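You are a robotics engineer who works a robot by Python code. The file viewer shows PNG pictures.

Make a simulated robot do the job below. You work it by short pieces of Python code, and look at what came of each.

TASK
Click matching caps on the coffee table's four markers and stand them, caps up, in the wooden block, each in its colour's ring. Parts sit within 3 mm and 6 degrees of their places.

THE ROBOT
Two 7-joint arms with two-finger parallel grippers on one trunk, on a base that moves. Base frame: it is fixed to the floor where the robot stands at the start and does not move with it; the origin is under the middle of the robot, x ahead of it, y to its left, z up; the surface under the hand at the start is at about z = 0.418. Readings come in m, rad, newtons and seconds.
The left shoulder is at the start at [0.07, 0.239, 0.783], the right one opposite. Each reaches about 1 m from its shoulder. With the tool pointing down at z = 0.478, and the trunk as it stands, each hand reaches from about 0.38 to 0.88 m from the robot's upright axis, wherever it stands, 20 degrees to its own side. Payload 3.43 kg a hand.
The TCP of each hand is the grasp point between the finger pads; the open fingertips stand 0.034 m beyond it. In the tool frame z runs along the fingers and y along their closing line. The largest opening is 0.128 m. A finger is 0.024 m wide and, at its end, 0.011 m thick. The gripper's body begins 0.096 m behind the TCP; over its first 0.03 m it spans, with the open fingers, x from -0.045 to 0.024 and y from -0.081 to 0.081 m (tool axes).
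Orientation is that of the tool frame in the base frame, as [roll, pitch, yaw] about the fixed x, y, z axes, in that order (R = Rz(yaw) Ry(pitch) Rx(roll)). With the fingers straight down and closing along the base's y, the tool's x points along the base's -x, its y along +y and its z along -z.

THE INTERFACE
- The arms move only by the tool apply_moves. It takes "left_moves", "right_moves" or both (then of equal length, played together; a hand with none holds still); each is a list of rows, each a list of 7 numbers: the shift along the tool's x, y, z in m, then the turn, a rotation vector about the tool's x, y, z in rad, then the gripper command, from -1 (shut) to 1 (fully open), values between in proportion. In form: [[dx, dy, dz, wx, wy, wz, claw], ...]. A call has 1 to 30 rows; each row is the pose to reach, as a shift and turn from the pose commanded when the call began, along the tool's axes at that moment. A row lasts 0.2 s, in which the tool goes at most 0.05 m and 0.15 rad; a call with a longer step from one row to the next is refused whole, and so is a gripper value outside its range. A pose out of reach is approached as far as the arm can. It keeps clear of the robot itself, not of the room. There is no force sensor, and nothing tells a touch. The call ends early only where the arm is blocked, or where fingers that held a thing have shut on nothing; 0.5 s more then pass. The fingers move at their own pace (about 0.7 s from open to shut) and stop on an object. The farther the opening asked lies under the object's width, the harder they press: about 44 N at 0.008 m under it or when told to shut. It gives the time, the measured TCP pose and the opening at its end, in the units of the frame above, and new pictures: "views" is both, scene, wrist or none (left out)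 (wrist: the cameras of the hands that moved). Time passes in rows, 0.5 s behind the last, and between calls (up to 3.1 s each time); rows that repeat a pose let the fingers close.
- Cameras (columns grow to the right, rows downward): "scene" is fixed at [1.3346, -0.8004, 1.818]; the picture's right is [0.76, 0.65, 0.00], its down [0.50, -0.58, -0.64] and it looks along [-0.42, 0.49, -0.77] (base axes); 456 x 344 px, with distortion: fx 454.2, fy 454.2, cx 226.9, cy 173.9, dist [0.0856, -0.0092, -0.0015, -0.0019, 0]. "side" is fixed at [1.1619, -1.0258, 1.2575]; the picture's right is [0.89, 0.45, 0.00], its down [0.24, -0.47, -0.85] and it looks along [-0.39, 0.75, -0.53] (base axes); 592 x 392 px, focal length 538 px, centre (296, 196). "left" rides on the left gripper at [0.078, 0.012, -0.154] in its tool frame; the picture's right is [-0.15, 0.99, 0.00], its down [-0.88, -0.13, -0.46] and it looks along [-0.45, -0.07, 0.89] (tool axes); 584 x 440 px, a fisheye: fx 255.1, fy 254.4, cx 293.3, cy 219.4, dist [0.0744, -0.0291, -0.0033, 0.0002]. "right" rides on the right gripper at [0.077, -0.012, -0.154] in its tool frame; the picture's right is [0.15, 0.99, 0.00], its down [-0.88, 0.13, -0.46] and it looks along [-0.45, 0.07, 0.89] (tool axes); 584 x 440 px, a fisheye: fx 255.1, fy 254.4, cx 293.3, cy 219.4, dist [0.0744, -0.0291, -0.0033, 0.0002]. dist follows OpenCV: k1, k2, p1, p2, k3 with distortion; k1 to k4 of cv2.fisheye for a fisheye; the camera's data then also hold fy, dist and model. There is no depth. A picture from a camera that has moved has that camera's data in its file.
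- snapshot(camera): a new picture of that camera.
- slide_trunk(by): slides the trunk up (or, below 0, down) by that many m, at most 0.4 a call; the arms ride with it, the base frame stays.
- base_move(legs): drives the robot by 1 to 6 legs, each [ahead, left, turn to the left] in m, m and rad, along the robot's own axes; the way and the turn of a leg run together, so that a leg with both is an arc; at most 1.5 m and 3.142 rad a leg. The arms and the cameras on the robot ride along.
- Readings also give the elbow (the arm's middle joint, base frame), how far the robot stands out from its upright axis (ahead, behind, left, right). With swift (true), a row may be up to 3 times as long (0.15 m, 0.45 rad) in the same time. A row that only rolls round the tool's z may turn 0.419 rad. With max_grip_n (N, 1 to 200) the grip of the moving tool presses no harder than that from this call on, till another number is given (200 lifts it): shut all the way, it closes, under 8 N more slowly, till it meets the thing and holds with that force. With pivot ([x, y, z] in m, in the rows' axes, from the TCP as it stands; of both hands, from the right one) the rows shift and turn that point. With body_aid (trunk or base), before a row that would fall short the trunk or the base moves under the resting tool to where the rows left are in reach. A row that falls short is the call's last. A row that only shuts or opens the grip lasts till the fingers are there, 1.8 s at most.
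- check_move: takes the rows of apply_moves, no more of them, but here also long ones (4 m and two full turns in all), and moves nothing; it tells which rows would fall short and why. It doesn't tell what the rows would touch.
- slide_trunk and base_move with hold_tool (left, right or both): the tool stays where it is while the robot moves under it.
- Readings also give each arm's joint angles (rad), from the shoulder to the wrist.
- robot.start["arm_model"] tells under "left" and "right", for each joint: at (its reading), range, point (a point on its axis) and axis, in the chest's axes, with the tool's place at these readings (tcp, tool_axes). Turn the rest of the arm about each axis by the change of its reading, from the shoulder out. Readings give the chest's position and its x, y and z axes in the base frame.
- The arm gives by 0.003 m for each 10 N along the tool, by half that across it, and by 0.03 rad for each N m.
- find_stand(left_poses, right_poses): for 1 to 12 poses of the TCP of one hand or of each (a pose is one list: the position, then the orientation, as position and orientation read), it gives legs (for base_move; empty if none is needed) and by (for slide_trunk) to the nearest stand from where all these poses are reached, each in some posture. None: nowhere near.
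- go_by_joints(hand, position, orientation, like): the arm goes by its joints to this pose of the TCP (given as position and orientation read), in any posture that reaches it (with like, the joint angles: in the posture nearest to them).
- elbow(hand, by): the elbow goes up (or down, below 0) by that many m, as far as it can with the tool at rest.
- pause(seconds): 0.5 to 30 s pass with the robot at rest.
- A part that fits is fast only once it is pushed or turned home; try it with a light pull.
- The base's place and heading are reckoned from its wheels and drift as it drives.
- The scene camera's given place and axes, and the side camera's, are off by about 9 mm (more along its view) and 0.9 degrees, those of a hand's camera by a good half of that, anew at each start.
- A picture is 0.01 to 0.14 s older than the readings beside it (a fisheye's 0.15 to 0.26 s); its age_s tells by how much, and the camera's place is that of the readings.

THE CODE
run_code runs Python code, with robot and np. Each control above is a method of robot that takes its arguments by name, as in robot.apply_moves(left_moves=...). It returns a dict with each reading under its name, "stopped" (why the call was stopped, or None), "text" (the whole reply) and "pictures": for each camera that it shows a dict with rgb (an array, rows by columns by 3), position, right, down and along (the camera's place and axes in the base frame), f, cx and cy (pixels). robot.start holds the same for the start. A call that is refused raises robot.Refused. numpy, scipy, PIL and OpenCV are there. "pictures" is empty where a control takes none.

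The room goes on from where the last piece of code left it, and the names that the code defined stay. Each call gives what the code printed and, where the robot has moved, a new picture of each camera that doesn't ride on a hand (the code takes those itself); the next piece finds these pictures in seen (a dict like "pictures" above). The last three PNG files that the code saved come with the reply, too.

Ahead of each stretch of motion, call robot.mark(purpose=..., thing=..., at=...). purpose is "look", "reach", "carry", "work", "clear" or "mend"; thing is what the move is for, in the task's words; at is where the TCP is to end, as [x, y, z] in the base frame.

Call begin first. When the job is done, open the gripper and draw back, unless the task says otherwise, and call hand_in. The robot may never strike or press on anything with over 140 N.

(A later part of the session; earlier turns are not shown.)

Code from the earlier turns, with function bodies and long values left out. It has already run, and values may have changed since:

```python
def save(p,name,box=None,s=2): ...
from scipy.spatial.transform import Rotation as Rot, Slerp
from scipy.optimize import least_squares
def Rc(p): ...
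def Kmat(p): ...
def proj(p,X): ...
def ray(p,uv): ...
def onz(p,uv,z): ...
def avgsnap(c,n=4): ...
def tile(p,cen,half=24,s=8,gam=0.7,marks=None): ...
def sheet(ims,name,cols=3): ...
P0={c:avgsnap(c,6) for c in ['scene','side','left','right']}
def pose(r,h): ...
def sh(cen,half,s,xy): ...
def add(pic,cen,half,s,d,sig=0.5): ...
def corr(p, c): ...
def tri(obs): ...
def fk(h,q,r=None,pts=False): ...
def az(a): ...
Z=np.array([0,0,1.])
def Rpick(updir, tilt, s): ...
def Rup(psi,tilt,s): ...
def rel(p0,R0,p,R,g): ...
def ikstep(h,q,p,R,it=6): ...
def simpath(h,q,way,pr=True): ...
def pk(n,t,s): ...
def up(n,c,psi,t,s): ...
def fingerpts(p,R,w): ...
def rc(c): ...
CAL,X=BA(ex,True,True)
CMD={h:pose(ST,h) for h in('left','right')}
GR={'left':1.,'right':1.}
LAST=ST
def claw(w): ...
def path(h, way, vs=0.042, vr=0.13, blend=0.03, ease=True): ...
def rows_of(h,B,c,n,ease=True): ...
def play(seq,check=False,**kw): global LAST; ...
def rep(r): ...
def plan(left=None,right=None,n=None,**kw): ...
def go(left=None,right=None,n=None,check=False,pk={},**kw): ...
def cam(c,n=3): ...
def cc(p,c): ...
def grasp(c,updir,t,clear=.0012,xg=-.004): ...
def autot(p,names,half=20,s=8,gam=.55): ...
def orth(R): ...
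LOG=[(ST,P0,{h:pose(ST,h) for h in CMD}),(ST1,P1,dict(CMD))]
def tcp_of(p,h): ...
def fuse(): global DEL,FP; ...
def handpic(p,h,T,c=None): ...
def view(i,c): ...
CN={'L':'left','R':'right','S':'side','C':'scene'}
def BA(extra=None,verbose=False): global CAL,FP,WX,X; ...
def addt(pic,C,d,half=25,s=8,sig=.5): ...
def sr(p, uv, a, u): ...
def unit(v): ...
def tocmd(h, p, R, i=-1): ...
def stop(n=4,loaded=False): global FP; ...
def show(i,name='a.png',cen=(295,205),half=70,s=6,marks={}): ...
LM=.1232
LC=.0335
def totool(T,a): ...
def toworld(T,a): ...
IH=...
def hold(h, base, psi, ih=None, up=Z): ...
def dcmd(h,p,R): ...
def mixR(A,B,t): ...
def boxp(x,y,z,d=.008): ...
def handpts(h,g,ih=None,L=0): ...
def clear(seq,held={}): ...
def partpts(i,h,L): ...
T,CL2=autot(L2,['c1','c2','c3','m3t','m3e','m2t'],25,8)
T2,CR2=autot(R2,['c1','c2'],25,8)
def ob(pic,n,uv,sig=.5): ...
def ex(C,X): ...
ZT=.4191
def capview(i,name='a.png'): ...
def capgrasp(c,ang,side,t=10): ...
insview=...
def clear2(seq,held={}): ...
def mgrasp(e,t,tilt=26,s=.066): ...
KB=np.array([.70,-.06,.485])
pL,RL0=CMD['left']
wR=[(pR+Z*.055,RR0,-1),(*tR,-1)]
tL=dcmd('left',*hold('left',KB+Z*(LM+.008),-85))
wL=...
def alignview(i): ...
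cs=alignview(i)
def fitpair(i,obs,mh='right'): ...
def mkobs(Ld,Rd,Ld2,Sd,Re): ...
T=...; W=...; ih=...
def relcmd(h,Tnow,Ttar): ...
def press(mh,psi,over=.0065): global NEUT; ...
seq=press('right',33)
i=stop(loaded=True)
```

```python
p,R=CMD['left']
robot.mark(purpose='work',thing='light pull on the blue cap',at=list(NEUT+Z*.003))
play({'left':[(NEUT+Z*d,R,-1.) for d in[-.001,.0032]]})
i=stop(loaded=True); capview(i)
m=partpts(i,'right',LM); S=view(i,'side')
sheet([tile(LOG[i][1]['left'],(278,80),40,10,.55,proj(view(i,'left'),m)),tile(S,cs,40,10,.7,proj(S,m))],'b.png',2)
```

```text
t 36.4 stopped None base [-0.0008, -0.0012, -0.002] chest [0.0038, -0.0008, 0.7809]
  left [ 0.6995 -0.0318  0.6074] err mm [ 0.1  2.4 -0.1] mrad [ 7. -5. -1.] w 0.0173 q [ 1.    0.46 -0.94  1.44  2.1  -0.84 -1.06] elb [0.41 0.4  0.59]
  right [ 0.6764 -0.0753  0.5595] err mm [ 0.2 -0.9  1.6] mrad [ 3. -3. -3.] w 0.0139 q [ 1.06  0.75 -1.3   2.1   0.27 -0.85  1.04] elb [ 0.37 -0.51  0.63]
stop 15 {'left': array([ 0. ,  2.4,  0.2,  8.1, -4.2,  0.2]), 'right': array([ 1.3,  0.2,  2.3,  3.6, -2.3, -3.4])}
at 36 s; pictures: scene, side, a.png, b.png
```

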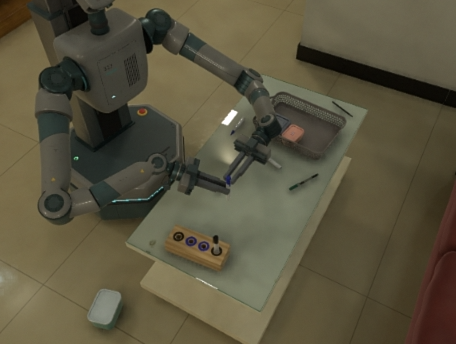

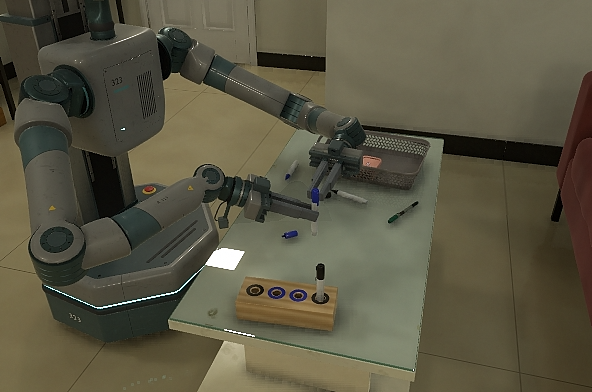

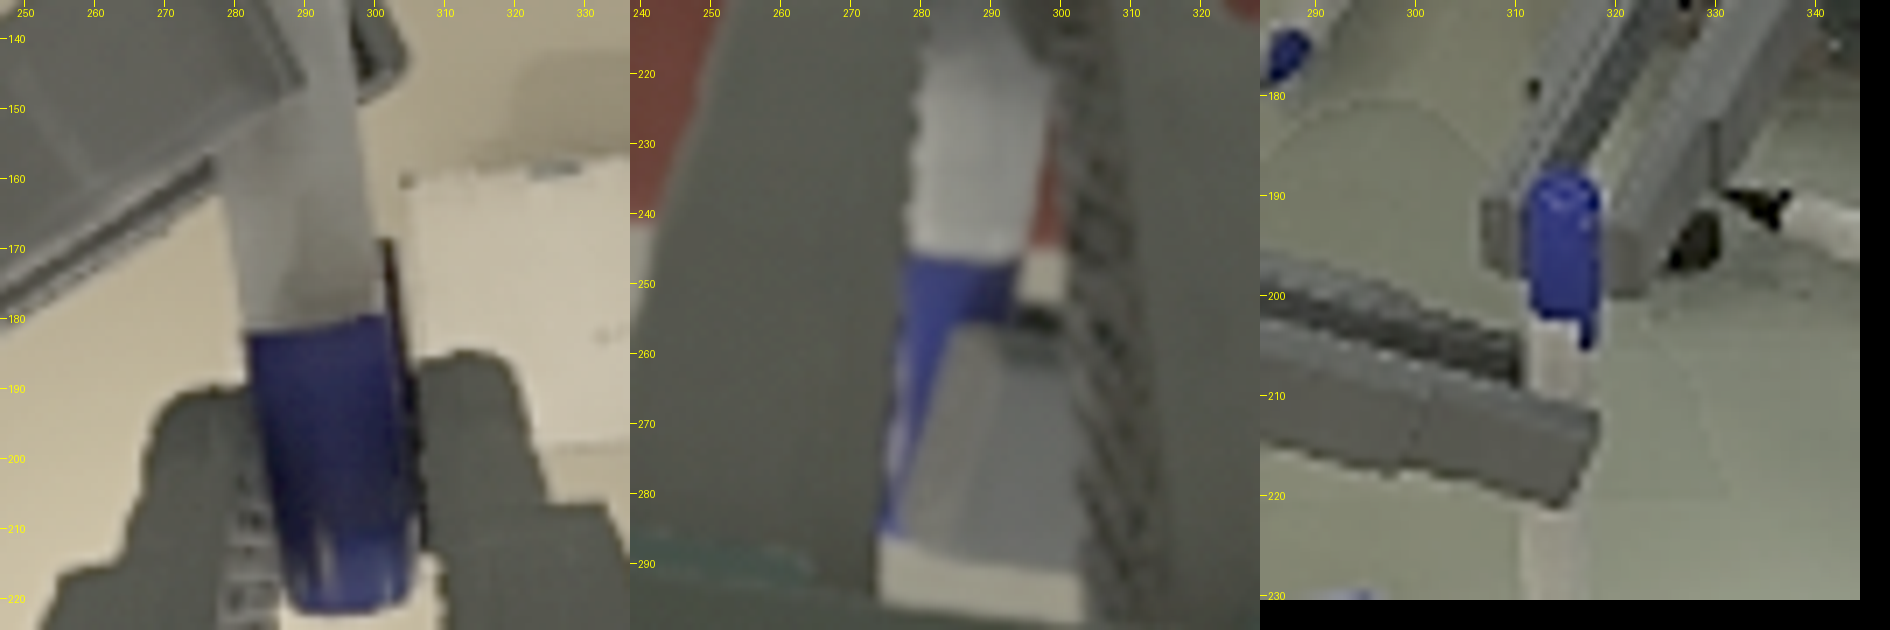

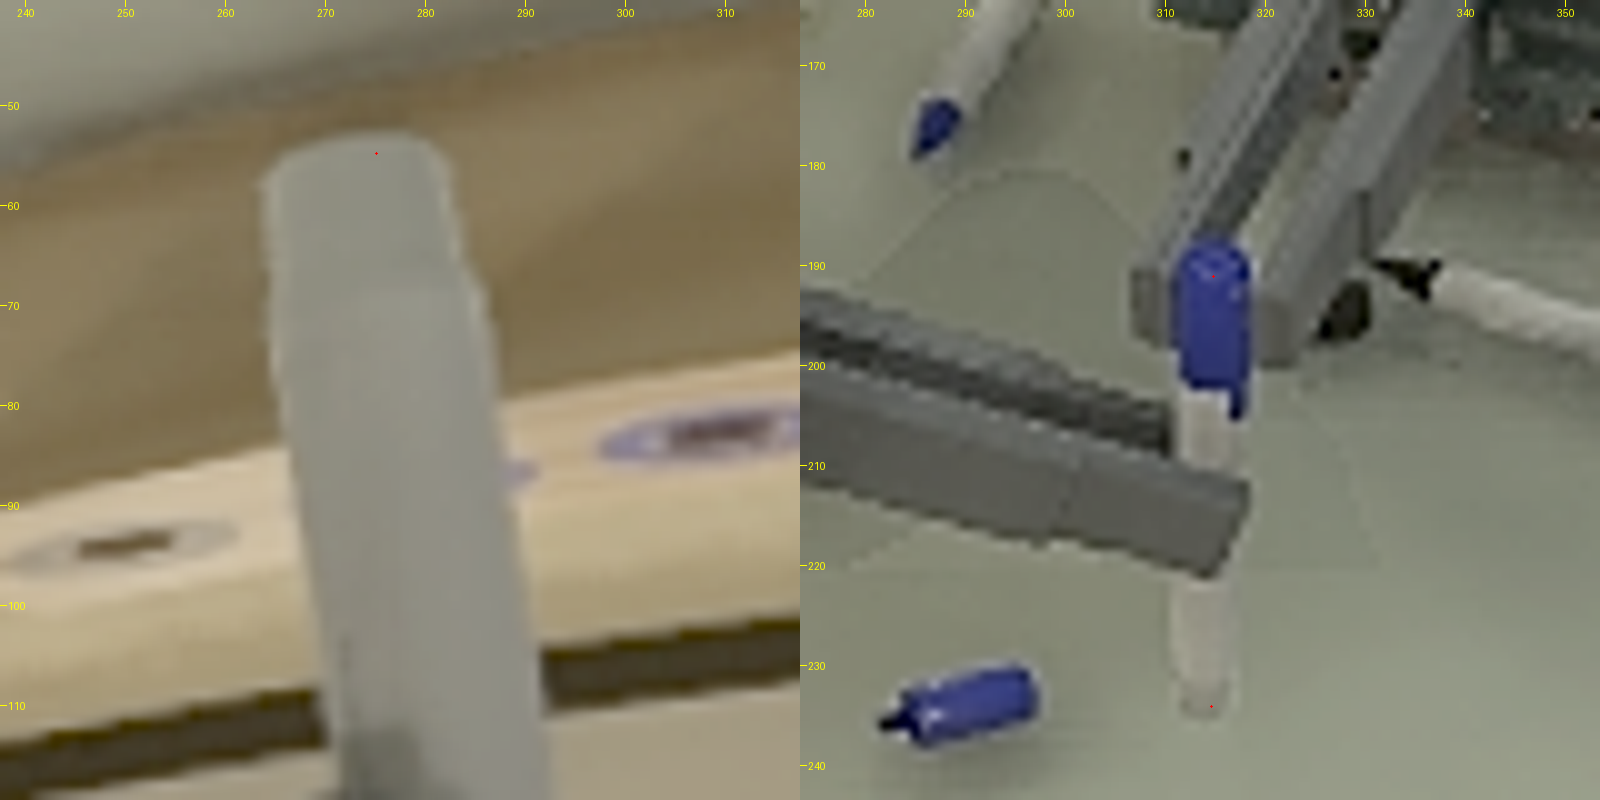

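```python
e_,u_=IH['right']; f_=unit(Z-u_*u_[2]); top=e_+u_*.097; e_=e_-f_*.0012; IH['right']=(e_,unit(top-e_))
gL,RL=mgrasp(X['m4e'],X['m4t'],tilt=15,s=.064)
tL=dcmd('left',gL+Z*.04,RL); tR=dcmd('right',*hold('right',X['h3']+Z*.006-az(20)*.0004,20))
pL,RL0=CMD['left']; pR,RR0=CMD['right']; g=claw(.042); GR['left']=g
wL=[(pL-RL0[:,2]*.045,RL0,g),((pL+tL[0])/2+Z*.04,mixR(RL0,tL[1],.5),g),(tL[0]+Z*.04,tL[1],g),(*tL,g)]
wR=[(tR[0]+Z*.014-az(20)*.004,tR[1],-1),(*tR,-1)]
seq=plan(wL,wR); seq={'left':[(pL,RL0,g)]+seq['left'],'right':[(pR,RR0,-1.)]+seq['right']}
o=clear2(seq,{'right':(IH['right'],.131)}); r=play(seq,check=True)
K=np.array([.68,0,.58])
simpath('right',LAST['right_joint angles'],[('h3',*tR),pk('c1',10,-1),up('K',K+Z*.06,33,10,-1),up('h2',X['h2']+Z*.075,20,10,-1)])
simpath('left',LAST['left_joint angles'],[('m4',gL,RL),up('K',K,-85,15,-1)])
```

```text
hands    17  24  62  92 116 142 172 206 242 283 327 358 384 410 428 432 429
Lz      101  95 106 124 144 152 146 141 135 127 119 111 103  95  86  56  40
Rz       66  66  66  67  67  67  67  67  68  68  68  68  68  68  66  60  55
block    99  95  89  83  79  76  75  70  57  44  32  22  20  19  17  11   6
basket   55  53  67  87 105 123 141 158 173 177 146 115  84  54  31  19  18
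stand   165 162 158 146 134 123 112  98  86  73  62  53  46  42  43  43  41
left qmin [ 0.95  0.43 -1.76  1.42  1.45 -1.72 -1.05] qmax [ 1.57  0.9  -0.83  2.27  2.07 -0.87  0.  ]
right qmin [ 0.92  0.74 -1.3   1.97  0.28 -0.84  1.  ] qmax [ 1.05  1.   -1.12  2.09  0.33 -0.67  1.03]
17 every row is in reach
h3     [ 0.97  1.   -1.19  1.97  0.28 -0.65  1.06] err 0.000 rot  13 minj6 0.65 elb [ 0.29 -0.58  0.65] wr [ 0.52 -0.34  0.63]
c1     [ 1.46  0.17 -1.67  1.39  1.55 -1.6   0.37] err 0.000 rot  83 minj6 0.74 elb [ 0.49 -0.28  0.73] wr [0.64 0.02 0.69]
K      [ 1.09  0.63 -1.27  2.19  0.06 -0.97  1.17] err 0.000 rot  91 minj6 0.97 elb [ 0.4  -0.47  0.62] wr [ 0.46 -0.14  0.69]
h2     [ 0.71  1.07 -1.05  2.07 -0.2  -0.57  1.37] err 0.000 rot  13 minj6 0.57 elb [ 0.23 -0.6   0.62] wr [ 0.46 -0.36  0.59]
m4     [ 1.43  0.89 -1.71  2.24  1.34 -1.7  -0.01] err 0.000 rot  96 minj6 0.86 elb [0.36 0.55 0.74] wr [0.46 0.23 0.68]
K      [ 0.97  0.57 -0.91  1.52  2.06 -0.91 -1.03] err 0.000 rot  90 minj6 0.89 elb [0.39 0.45 0.59] wr [0.66 0.25 0.65]
at 36 s; pictures: scene, side
```

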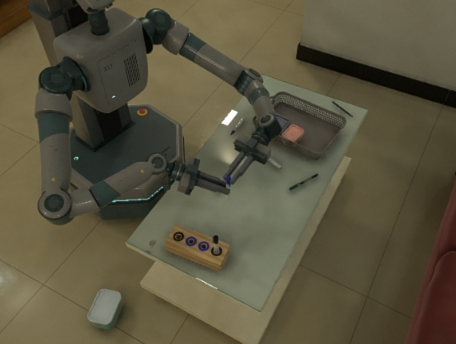

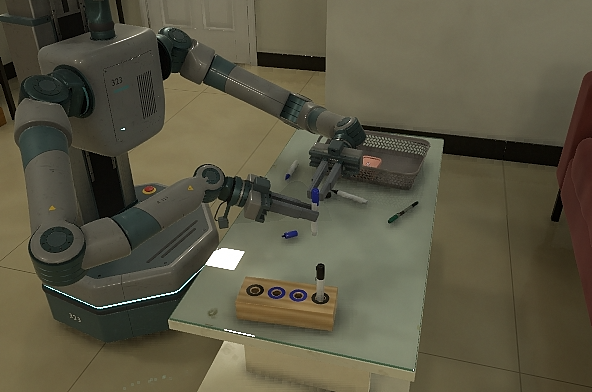

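```python
robot.mark(purpose='carry',thing='capped blue marker to its blue ring',at=list(tR[0]))
play(seq); i=stop(); insview(i,'h3')
Lv=view(i,'left'); sheet([tile(Lv,(295,205),80,6,.6,proj(Lv,[X['m4e'],X['m4t']]))],'b.png',1)
```

```text
t 41.3 stopped None base [-0.0008, -0.0012, -0.002] chest [0.0035, 0.0008, 0.7832]
  left [0.4473 0.294  0.4971] err mm [0.3 3.  2. ] mrad [ 3. -7.  2.] w 0.0425 q [ 1.46  0.91 -1.61  2.27  1.43 -1.78 -0.  ] elb [0.36 0.55 0.75]
  right [ 0.7268 -0.2638  0.5467] err mm [-0.  -0.5  0.4] mrad [-6.  2. -5.] w 0.0139 q [ 0.99  1.01 -1.21  1.97  0.28 -0.66  1.07] elb [ 0.29 -0.59  0.65]
stop 16 {'left': array([ 0. ,  2.3,  2.1,  2.7, -5.9,  3. ]), 'right': array([ 0.9, -0. ,  0.2, -5.1,  2.5, -3.9])}
tail-hole [-0.4893 -0.9322  5.692 ] axis [0.0014 0.0053 1.    ]
(305, 116) (298, 295)
at 41 s; pictures: scene, side, a.png, b.png
```

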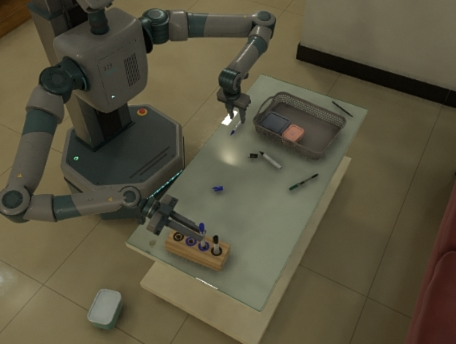

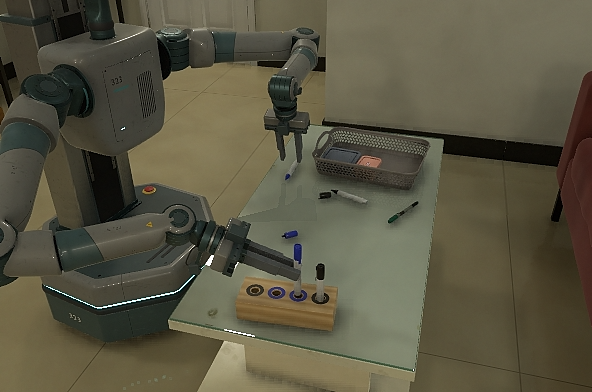

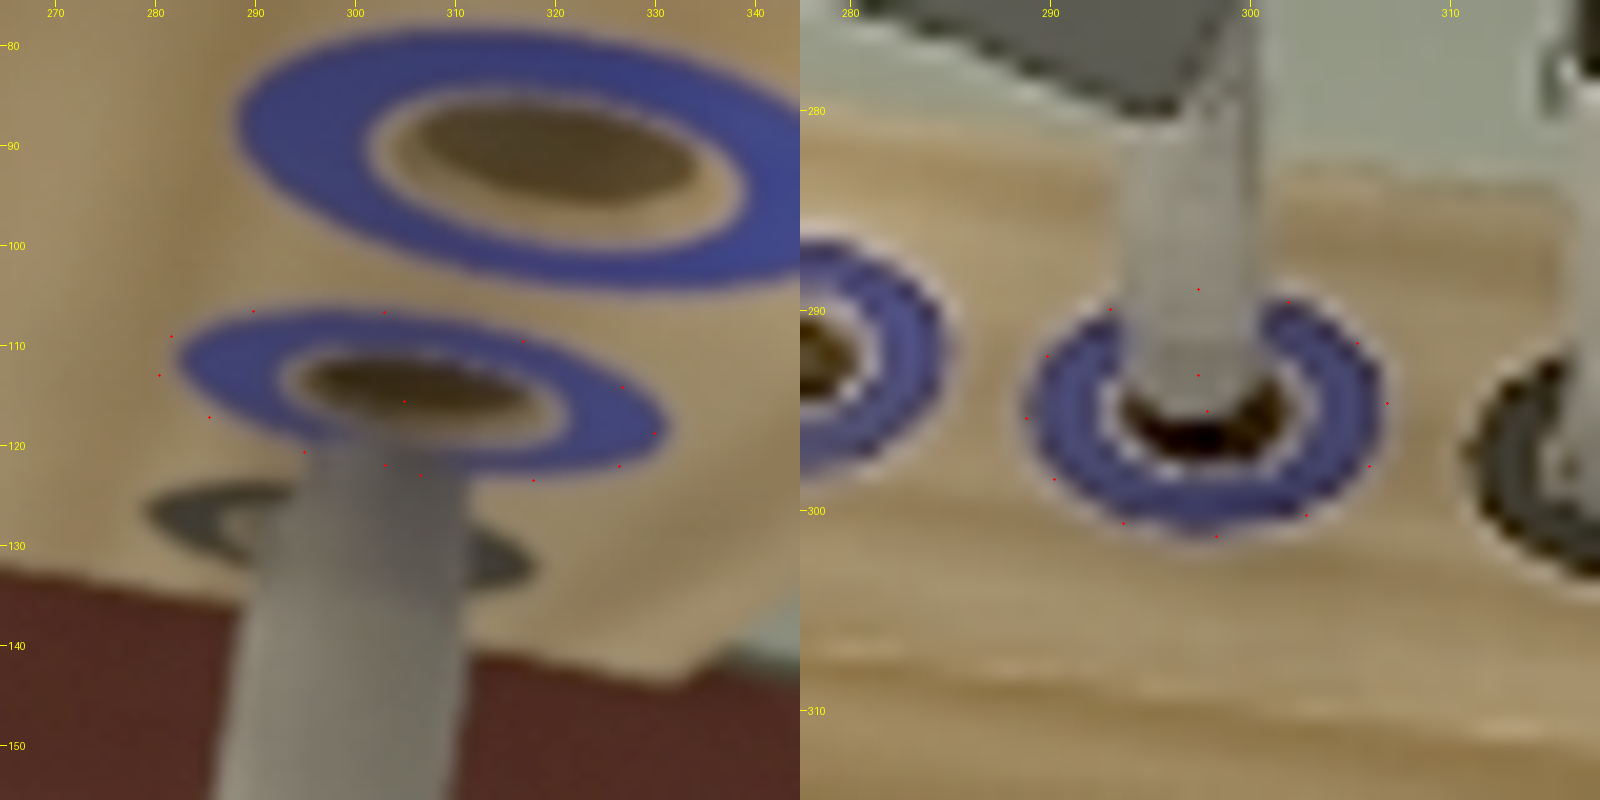

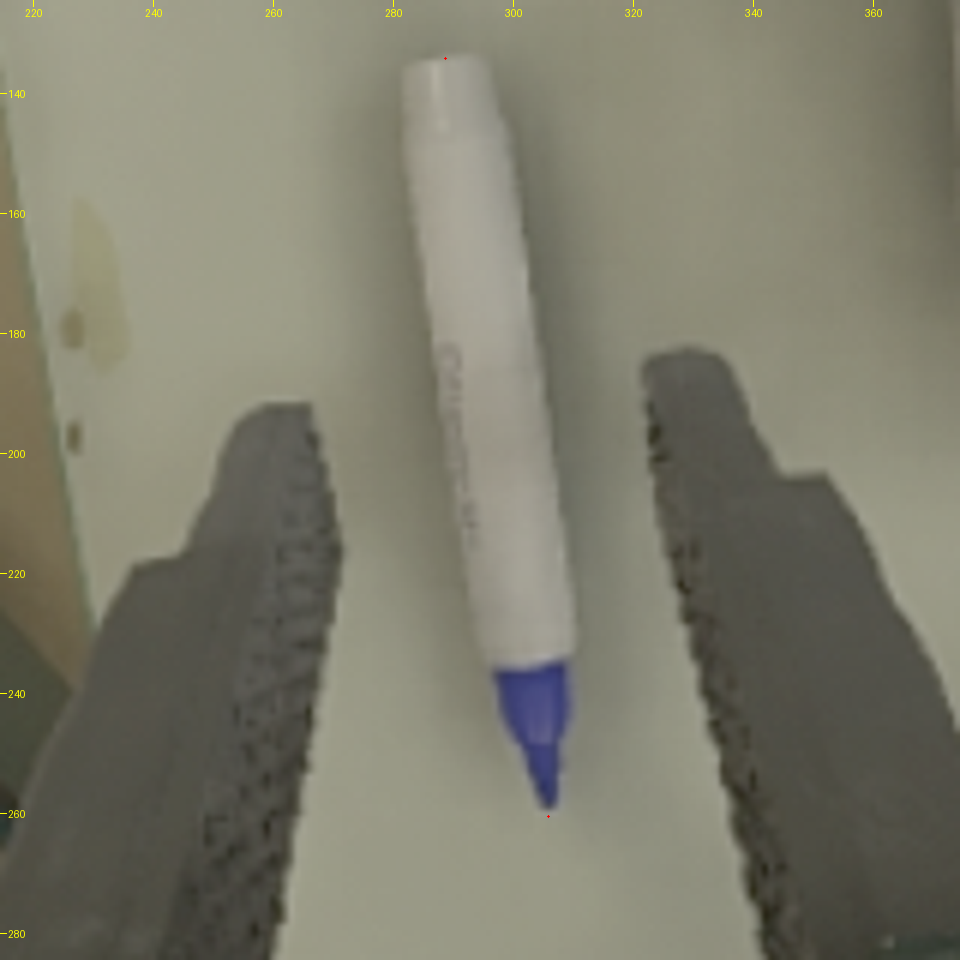

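```python
t,e=onz(Lv,[sh((295,205),80,6,q) for q in[(550,809),(446,61)]],ZT+.0085); print(t,e,np.linalg.norm(t-e))
gL,RL=mgrasp(e,t,tilt=15,s=.064); cL=tocmd('left',gL,RL); cL=(np.r_[cL[0][:2],gL[2]-.0006],cL[1]); print(gL,cL[0])
p,R=CMD['right']; Pi=p+az(20)*.001+az(110)*.0014
seq=plan([(cL[0]+Z*.012,cL[1],claw(.038)),(*cL,claw(.036))],None,n=6,blend=.01)
seq['left']+=[(*cL,claw(.026)),(*cL,-1.)]
seq['right']=[(Pi-Z*d,R,-1.) for d in[.003,.010,.019,.028,.036,.043,.048,.0515]]
robot.mark(purpose='carry',thing='blue marker into the block',at=list(Pi-Z*.048))
play(seq); i=stop(loaded=True); show(i,'a.png',half=90,s=5)
S=view(i,'side'); c=proj(S,X['h3']+Z*.04)[0]
sheet([tile(S,c,35,14,.7,proj(S,[X[h]+Z*z for h in('h3','h4') for z in(0,.089)]))],'b.png',1)
print((toworld(FP[i]['right'],IH['right'][0])-X['h3'])*1e3)
```

```text
[0.4578 0.2385 0.4276] [0.434  0.3588 0.4276] 0.12254372708088392
[0.4471 0.2927 0.4556] [0.4472 0.2904 0.455 ]
t 43.2 stopped None base [-0.0008, -0.0012, -0.002] chest [0.0025, -0.0, 0.7825]
  left [0.4494 0.2921 0.4559] err mm [2.2 1.7 0.9] mrad [2. 1. 2.] w 0.0142 q [ 1.39  0.89 -1.65  2.24  1.34 -1.73 -0.02] elb [0.36 0.55 0.73]
  right [ 0.7281 -0.2613  0.501 ] err mm [0.8 0.4 6.2] mrad [ 1. -6. -4.] w 0.0139 q [ 0.89  0.97 -1.2   1.91  0.14 -0.6   1.14] elb [ 0.28 -0.58  0.62]
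stop 17 {'left': array([1.9, 2.4, 1.6, 1.8, 0.7, 2.3]), 'right': array([ 0.8,  0.4,  6. ,  1.9, -5.3, -4.1])}
[  0.4297   1.359  -39.9291]
at 43 s; pictures: scene, side, a.png, b.png
```

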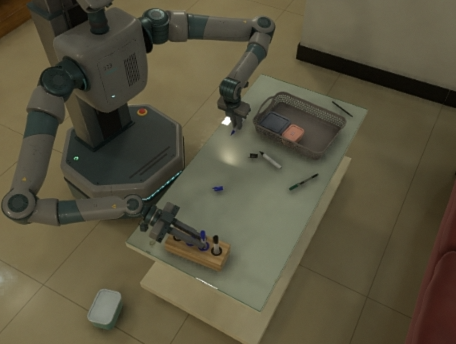

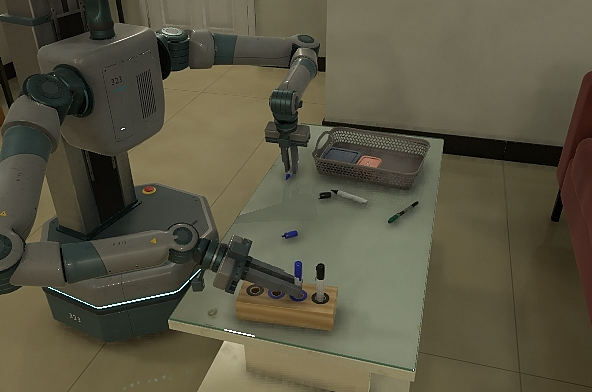

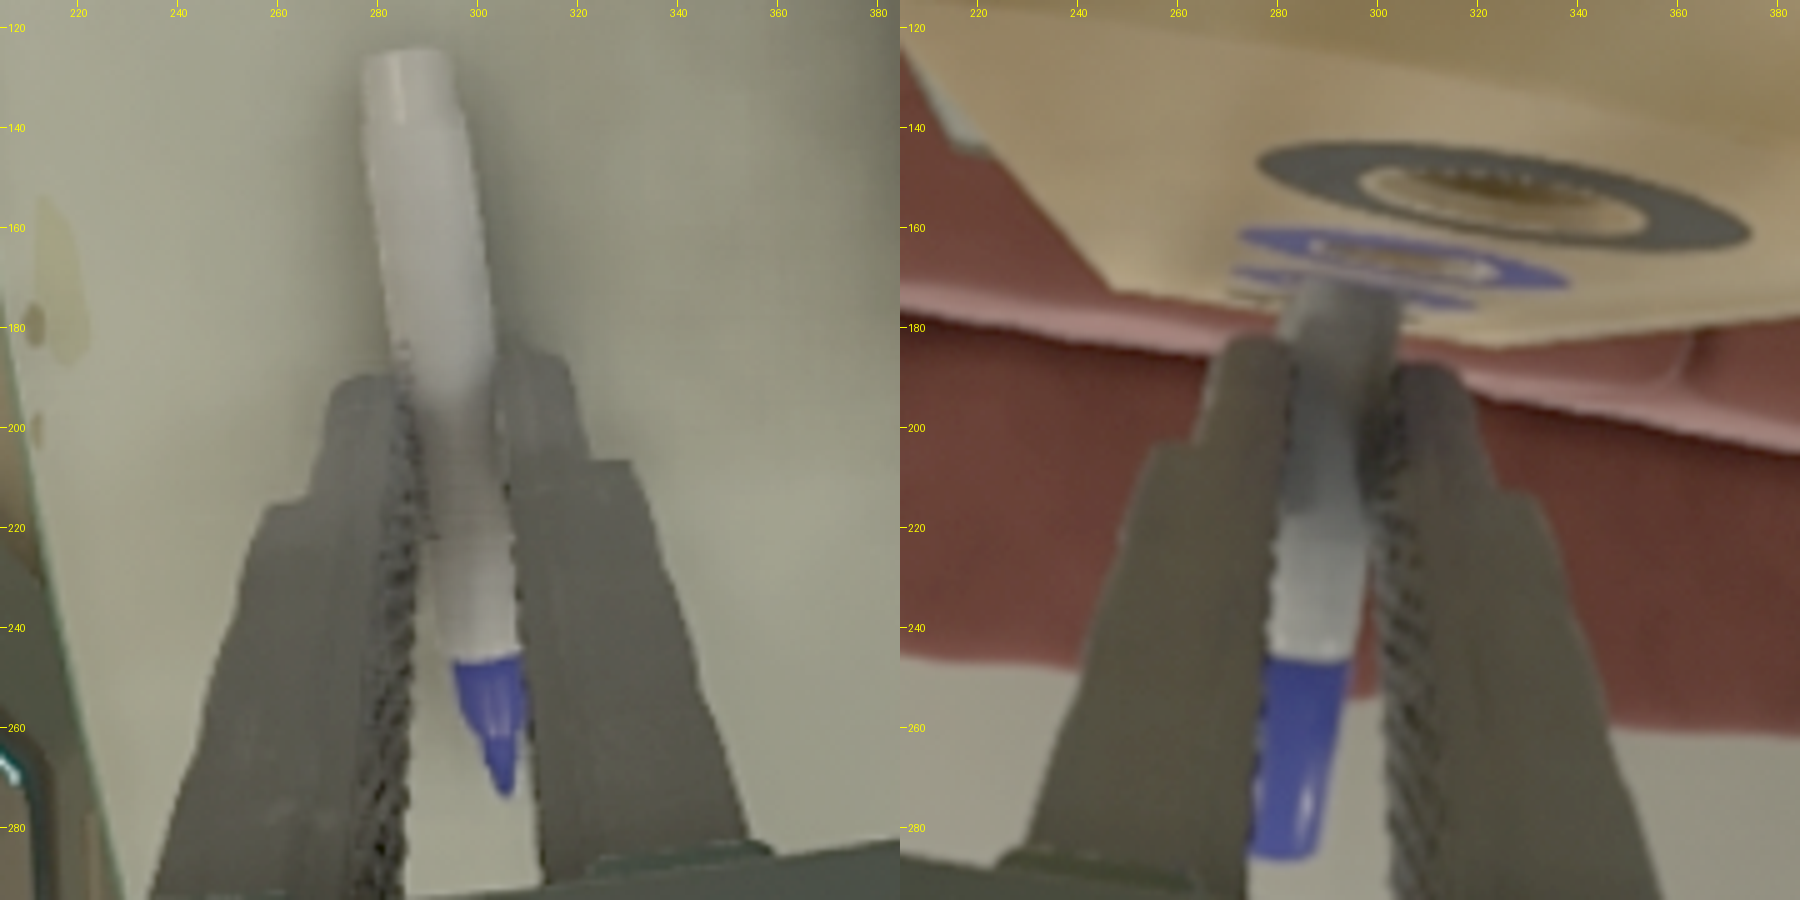

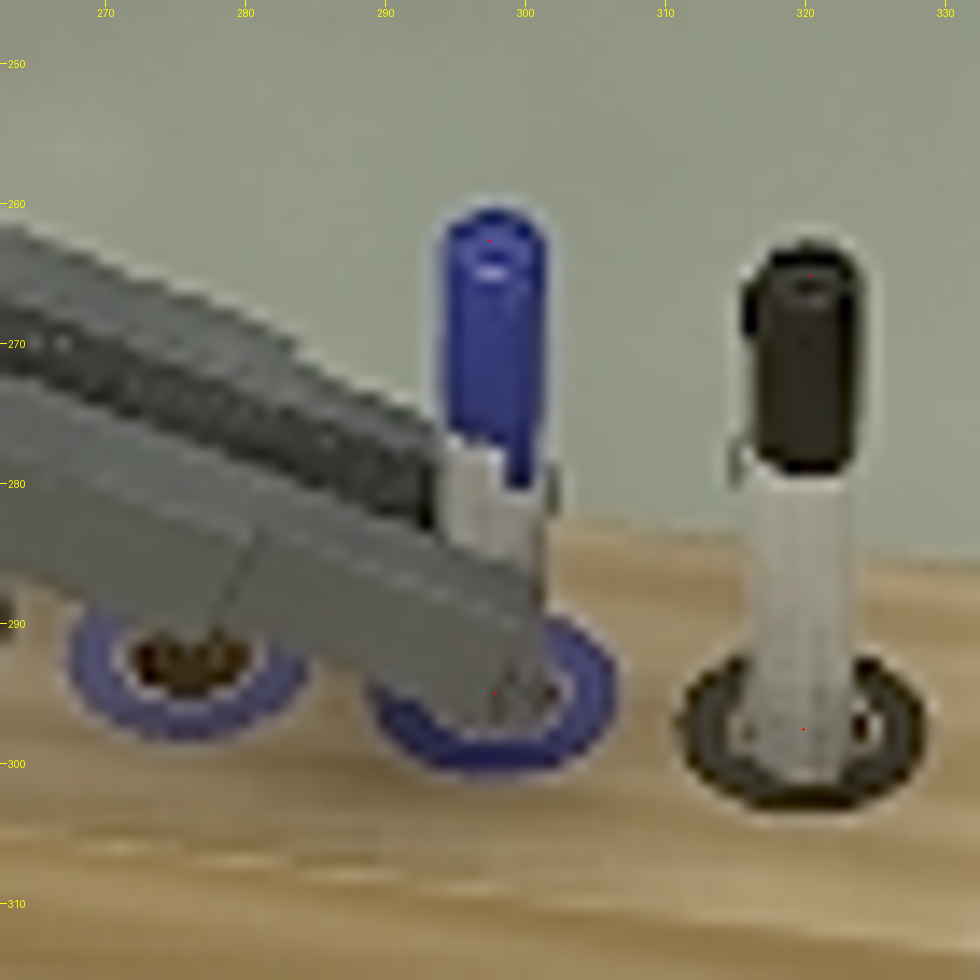

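```python
Lv=view(17,'left'); t,e=onz(Lv,[sh((295,205),90,5,q) for q in[(507,797),(407,54)]],ZT+.008)
IH['left']=(totool(FP[17]['left'],e),FP[17]['left'][1].T@unit(t-e)); print(IH['left'],np.linalg.norm(t-e))
for p,o,c in [(view(2,'right'),sh(CR2['c1'],25,8,(930,501)),sh(CR2['c1'],25,8,(1071,690))),(view(2,'left'),sh(CL2['c1'],25,8,(113,180)),sh(CL2['c1'],25,8,(307,217)))]:
    a,b=onz(p,[o,c],.4265); d=b-a; print((a+b)/2,np.linalg.norm(d),np.degrees(np.arctan2(d[1],d[0])))
STAND=['h4','h3']
gR,RR=capgrasp(X['c1'],48,1,11); tR=dcmd('right',gR+Z*.04,RR); pR,RR0=CMD['right']; g=claw(.042)
robot.mark(purpose='clear',thing='blue marker in the block',at=list(pR+Z*.005))
play({'right':[(pR+Z*.0045,RR0,-1.),(pR+Z*.0045,RR0,g)]}); pR=CMD['right'][0]
wR=[(pR-RR0[:,2]*.055+Z*.025,RR0,g),((pR+tR[0])/2+np.array([-.02,0,.055]),mixR(RR0,tR[1],.5),g),(tR[0]+Z*.03,tR[1],g),(*tR,g)]
seq=plan(None,wR,vr=.14); o=clear2(seq); r=play(seq,check=True)
assert o[:,5].min()>.019 and 'every row' in r['text']
robot.mark(purpose='reach',thing='blue cap',at=list(gR))
play(seq); i=stop()
Rv=view(i,'right'); sheet([tile(Rv,(295,205),50,8,.55,proj(Rv,[X['c1']+az(48)*s for s in(-.0165,0,.0165)]))],'b.png',1)
```

```text
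(array([0.0593, 0.0002, 0.0465]), array([-0.9658, -0.0046, -0.2592])) 0.12334472529501153
[ 0.6079 -0.0101  0.4265] 0.03402212410166158 49.57030939196617
[ 0.6071 -0.012   0.4265] 0.03403971285527641 49.679739734325544
t 44.5 stopped None base [-0.0008, -0.0012, -0.002] chest [0.002, -0.0003, 0.7813]
  left [0.4478 0.2927 0.4563] err mm [0.6 2.3 1.3] mrad [2. 2. 4.] w 0.0142 q [ 1.41  0.89 -1.67  2.24  1.35 -1.72 -0.01] elb [0.36 0.55 0.73]
  right [ 0.7278 -0.2611  0.5006] err mm [0.5 0.6 1.3] mrad [-4.  1. -4.] w 0.0424 q [ 0.9   0.98 -1.21  1.92  0.16 -0.61  1.13] elb [ 0.28 -0.58  0.63]
hands   427 420 391 362 332 302 271 241 212 183 156 132 118 121
Lz        0   0   0   0   0   0   0   0   0   0   0   0   0   0
Rz       51  81  99  97  95  95  94  92  87  83  79  75  56  40
block    20  46  50  50  51  61  80  98 118 138 160 182 201 198
basket   23  23  23  23  23  23  23  23  23  23  23  23  23  23
stand    22  39  38  44  63  86 108 131 149 162 178 198 215 212
right qmin [ 0.89  0.16 -1.71  1.38  0.17 -1.64  0.39] qmax [ 1.57  1.08 -1.2   2.13  1.66 -0.62  1.13]
14 every row is in reach
t 48.6 stopped None base [-0.0008, -0.0012, -0.002] chest [0.0038, 0.0011, 0.7831]
  left [0.4478 0.2932 0.4561] err mm [0.6 2.8 1.1] mrad [2. 2. 4.] w 0.0142 q [ 1.41  0.89 -1.67  2.24  1.35 -1.72 -0.01] elb [0.36 0.55 0.73]
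  right [ 0.6121 -0.0037  0.4953] err mm [0.6 0.7 0.2] mrad [ 0. -2.  0.] w 0.0424 q [ 1.48  0.17 -1.57  1.4   1.55 -1.71  0.4 ] elb [ 0.5  -0.28  0.74]
stop 18 {'left': array([0.8, 2.8, 0.5, 1.6, 1.8, 3.5]), 'right': array([ 0.5, -0.3,  0.4, -0.2, -2.7, -0.3])}
at 49 s; pictures: scene, side, b.png
```

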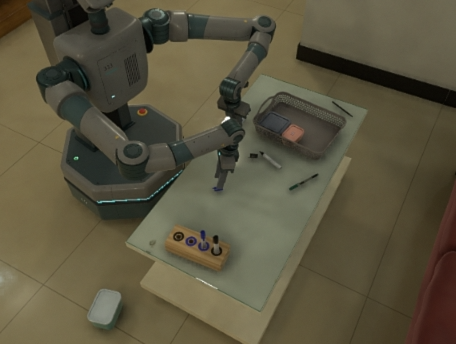

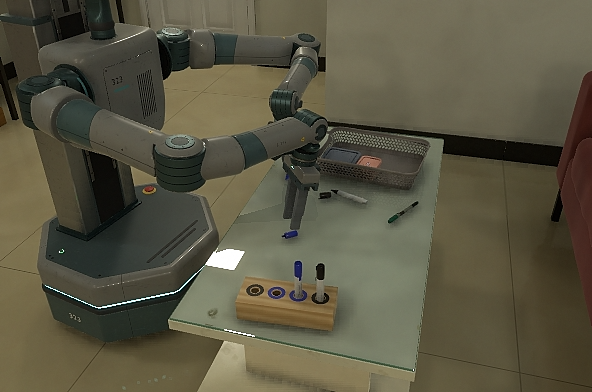

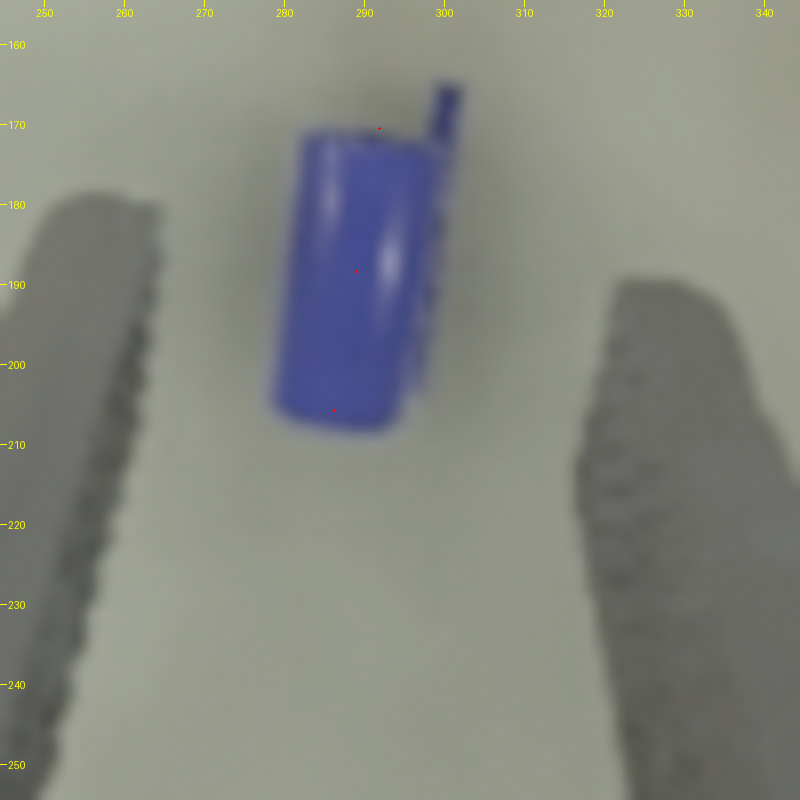

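```python
a,b=onz(Rv,[sh((295,205),50,8,q) for q in[(368,137),(335,419)]],ZT+.0073); ang=np.degrees(np.arctan2(*(b-a)[1::-1])); print((a+b)/2,ang,np.linalg.norm(b-a))
gR,RR=capgrasp((a+b)/2,ang,1,11); cR=tocmd('right',gR,RR); cR=(np.r_[cR[0][:2],gR[2]-.0007],cR[1]); print(gR,cR[0])
seq=plan(None,[(cR[0]+Z*.012,cR[1],claw(.038)),(*cR,claw(.036))],n=4,blend=.01)
seq['right']+=[(*cR,claw(.026)),(*cR,-1.)]
play(seq); i=stop(); show(i,half=90,s=5)
```

```text
[ 0.6086 -0.0106  0.4264] 50.416586922889806 0.033013678360600186
[ 0.6132 -0.0032  0.4556] [ 0.6125 -0.0032  0.4549]
t 50.6 stopped None base [-0.0008, -0.0012, -0.002] chest [0.0038, 0.0012, 0.7831]
  left [0.4478 0.2932 0.4561] err mm [0.6 2.8 1.1] mrad [2. 2. 4.] w 0.0142 q [ 1.41  0.89 -1.67  2.24  1.35 -1.72 -0.01] elb [0.36 0.55 0.73]
  right [ 0.6131 -0.0036  0.4544] err mm [ 0.6 -0.4 -0.5] mrad [-3.  4. -0.] w 0.0171 q [ 1.43  0.15 -1.6   1.36  1.5  -1.67  0.34] elb [ 0.49 -0.27  0.72]
stop 19 {'left': array([0.8, 2.8, 0.5, 1.7, 1.8, 3.5]), 'right': array([ 0.7, -0.6,  0.3, -3.2,  3.7,  0.7])}
at 51 s; pictures: scene, side, a.png
```

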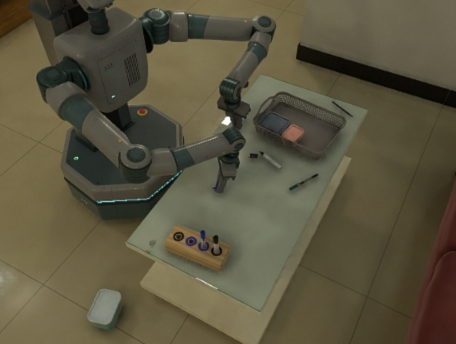

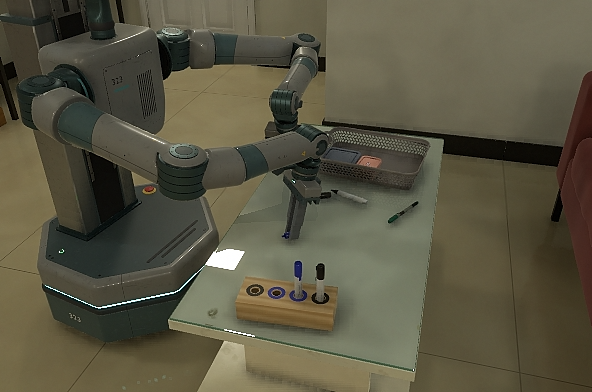

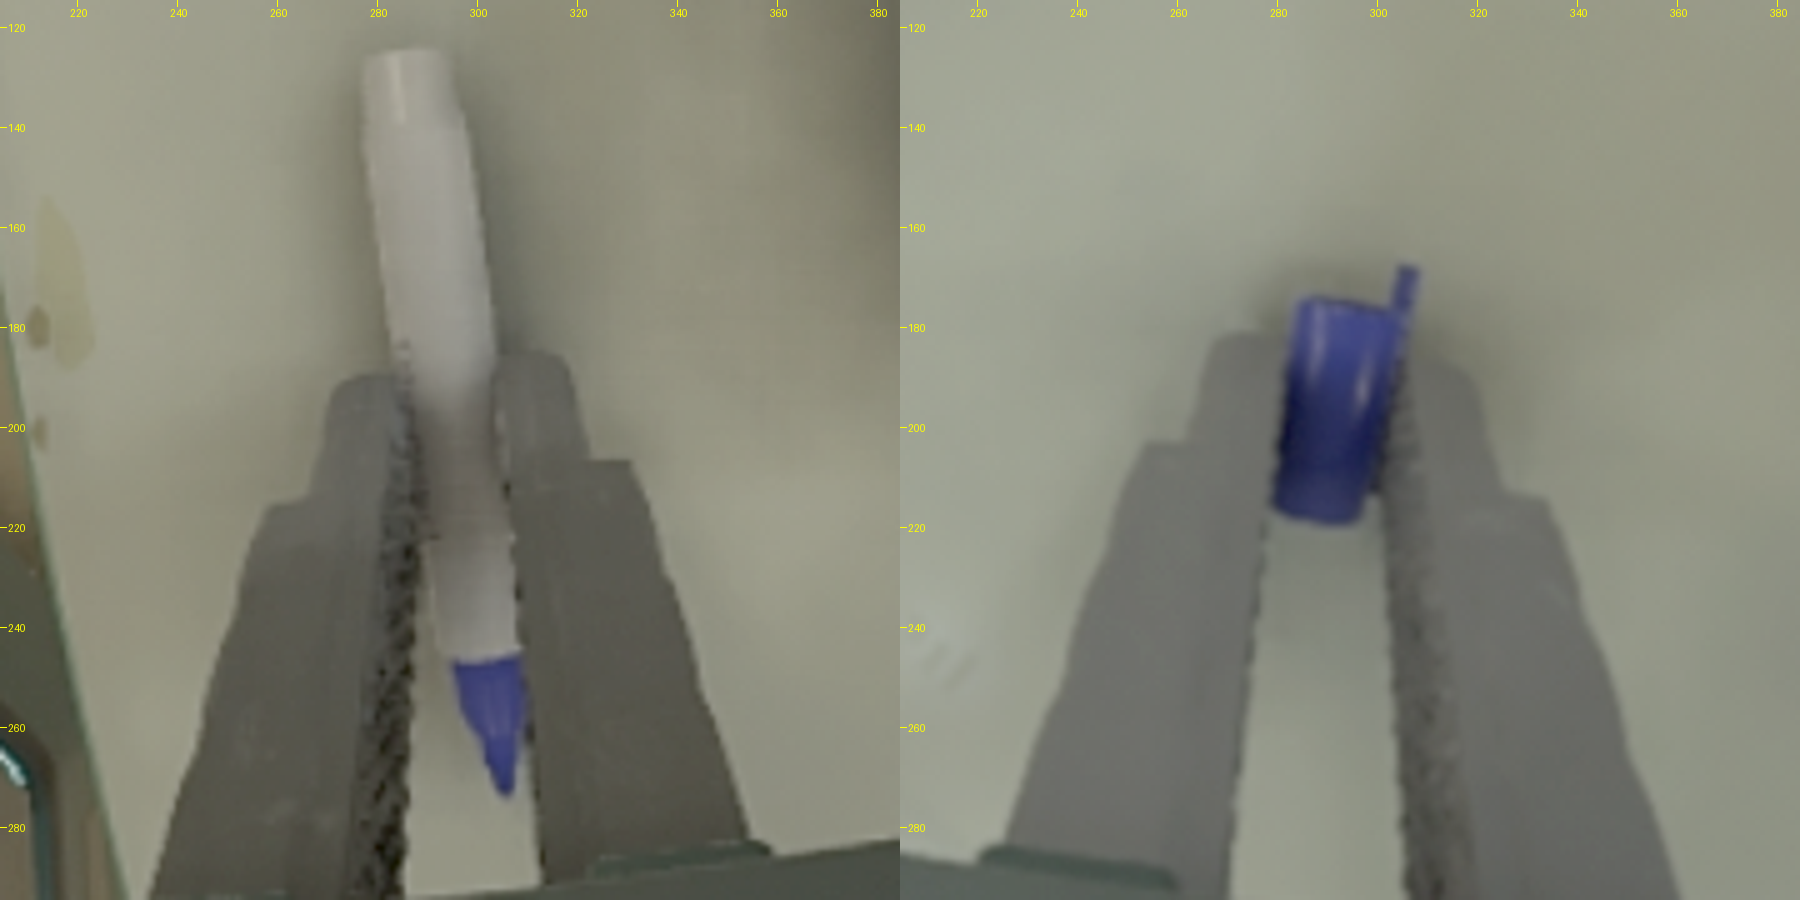

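```python
Rv=view(19,'right'); a,b=onz(Rv,[sh((295,205),90,5,q) for q in[(1344,302),(1316,513)]],ZT+.0075)
IH['right']=(totool(FP[19]['right'],a),FP[19]['right'][1].T@unit(b-a)); print(IH['right'],np.linalg.norm(b-a))
KB=np.array([.69,-.03,.515])
tL=dcmd('left',*hold('left',KB,-85)); tR=dcmd('right',*hold('right',KB+Z*(LM+.008),28))
pL,RL0=CMD['left']; pR,RR0=CMD['right']
wL=[(pL+Z*.085+az(-80)*.01,RL0,-1),(np.array([.54,.15,.58]),mixR(RL0,tL[1],.42),-1),(*tL,-1)]
wR=[(pR+Z*.05,RR0,-1),(np.array([.61,-.06,.61]),mixR(RR0,tR[1],.55),-1),(tR[0]+Z*.025-az(40)*.03,mixR(RR0,tR[1],.95),-1),(*tR,-1)]
seq=plan(wL,wR); o=clear2(seq,{'left':(IH['left'],LM),'right':(IH['right'],LC)}); r=play(seq,check=True)
```

```text
(array([ 0.0193, -0.001 ,  0.0331]), array([-0.9802,  0.0292, -0.1957])) 0.032998890477007006
hands   123 126 131 137 139 137 132 112  95  75  57  42  40  23   8
Lz       21  62  91  90  91  92  94  93  90  88  88  88  90  94  95
Rz       20  58  74  88 102 116 131 146 162 180 199 218 220 196 180
block   199 209 205 201 199 198 198 200 206 216 226 222 217 197 186
basket   23  32  46  40  54  85 119 151 161 147 138 133 111  79  64
stand   211 211 206 204 203 205 208 212 217 217 219 223 224 208 198
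left qmin [ 0.99  0.51 -1.71  1.47  1.4  -1.73 -1.02] qmax [ 1.65  0.88 -0.94  2.26  2.04 -0.86  0.01]
right qmin [ 1.21  0.15 -1.63  1.37  0.11 -1.66  0.34] qmax [ 1.61  0.74 -1.33  2.3   1.59 -1.08  1.28]
15 every row is in reach
at 51 s; pictures: scene, side
```

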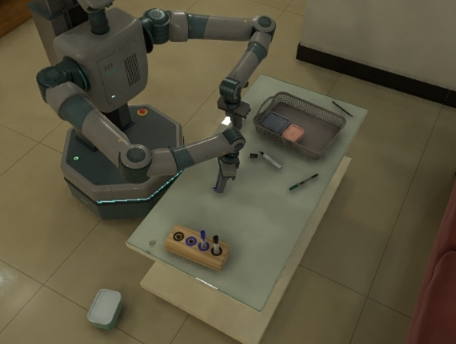

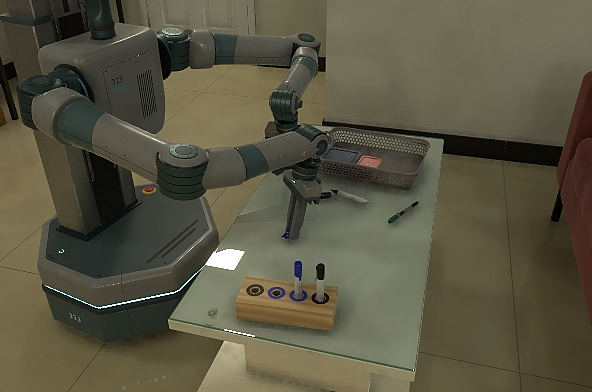

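```python
robot.mark(purpose='carry',thing='blue cap to the second blue marker',at=list(tR[0]))
play(seq); i=stop()
def alignview2(i):
    m=partpts(i,'right',LC)+partpts(i,'left',LM); print(np.array(m)); S=view(i,'side'); cs=rc(proj(S,m[3])[0]+[0,12]); print('side cen',cs)
    sheet([tile(LOG[i][1]['left'],(305,270),55,7,.55,proj(view(i,'left'),m)),tile(LOG[i][1]['right'],(295,170),55,7,.55,proj(view(i,'right'),m))],'a.png',2)
    sheet([tile(LOG[i][1]['right'],(312,40),40,10,.55,proj(view(i,'right'),m)),tile(S,cs,40,10,.7,proj(S,m))],'b.png',2); return cs
cs=alignview2(i)
```

```text
t 54.8 stopped None base [-0.0008, -0.0012, -0.002] chest [0.0032, -0.0009, 0.7819]
  left [0.6861 0.0002 0.5837] err mm [-1.5  2.9  0. ] mrad [ 1. -4.  5.] w 0.0142 q [ 1.    0.54 -0.98  1.5   2.07 -0.85 -1.03] elb [0.4  0.43 0.59]
  right [ 0.664  -0.0436  0.6712] err mm [ 0.4 -0.3  0.1] mrad [-2.  2. -1.] w 0.017 q [ 1.16  0.66 -1.26  2.24  0.13 -1.09  1.22] elb [ 0.4  -0.48  0.65]
stop 20 {'left': array([-1.6,  2.5, -0.4,  0.9, -5.2,  5. ]), 'right': array([ 0.7,  0.1,  0.5, -2.3,  1.4, -1.9])}
[[ 0.6899 -0.0302  0.6462]
 [ 0.69   -0.0301  0.6797]
 [ 0.6894 -0.0299  0.5144]
 [ 0.689  -0.0298  0.6376]]
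side cen (316, 187)
at 55 s; pictures: scene, side, a.png, b.png
```

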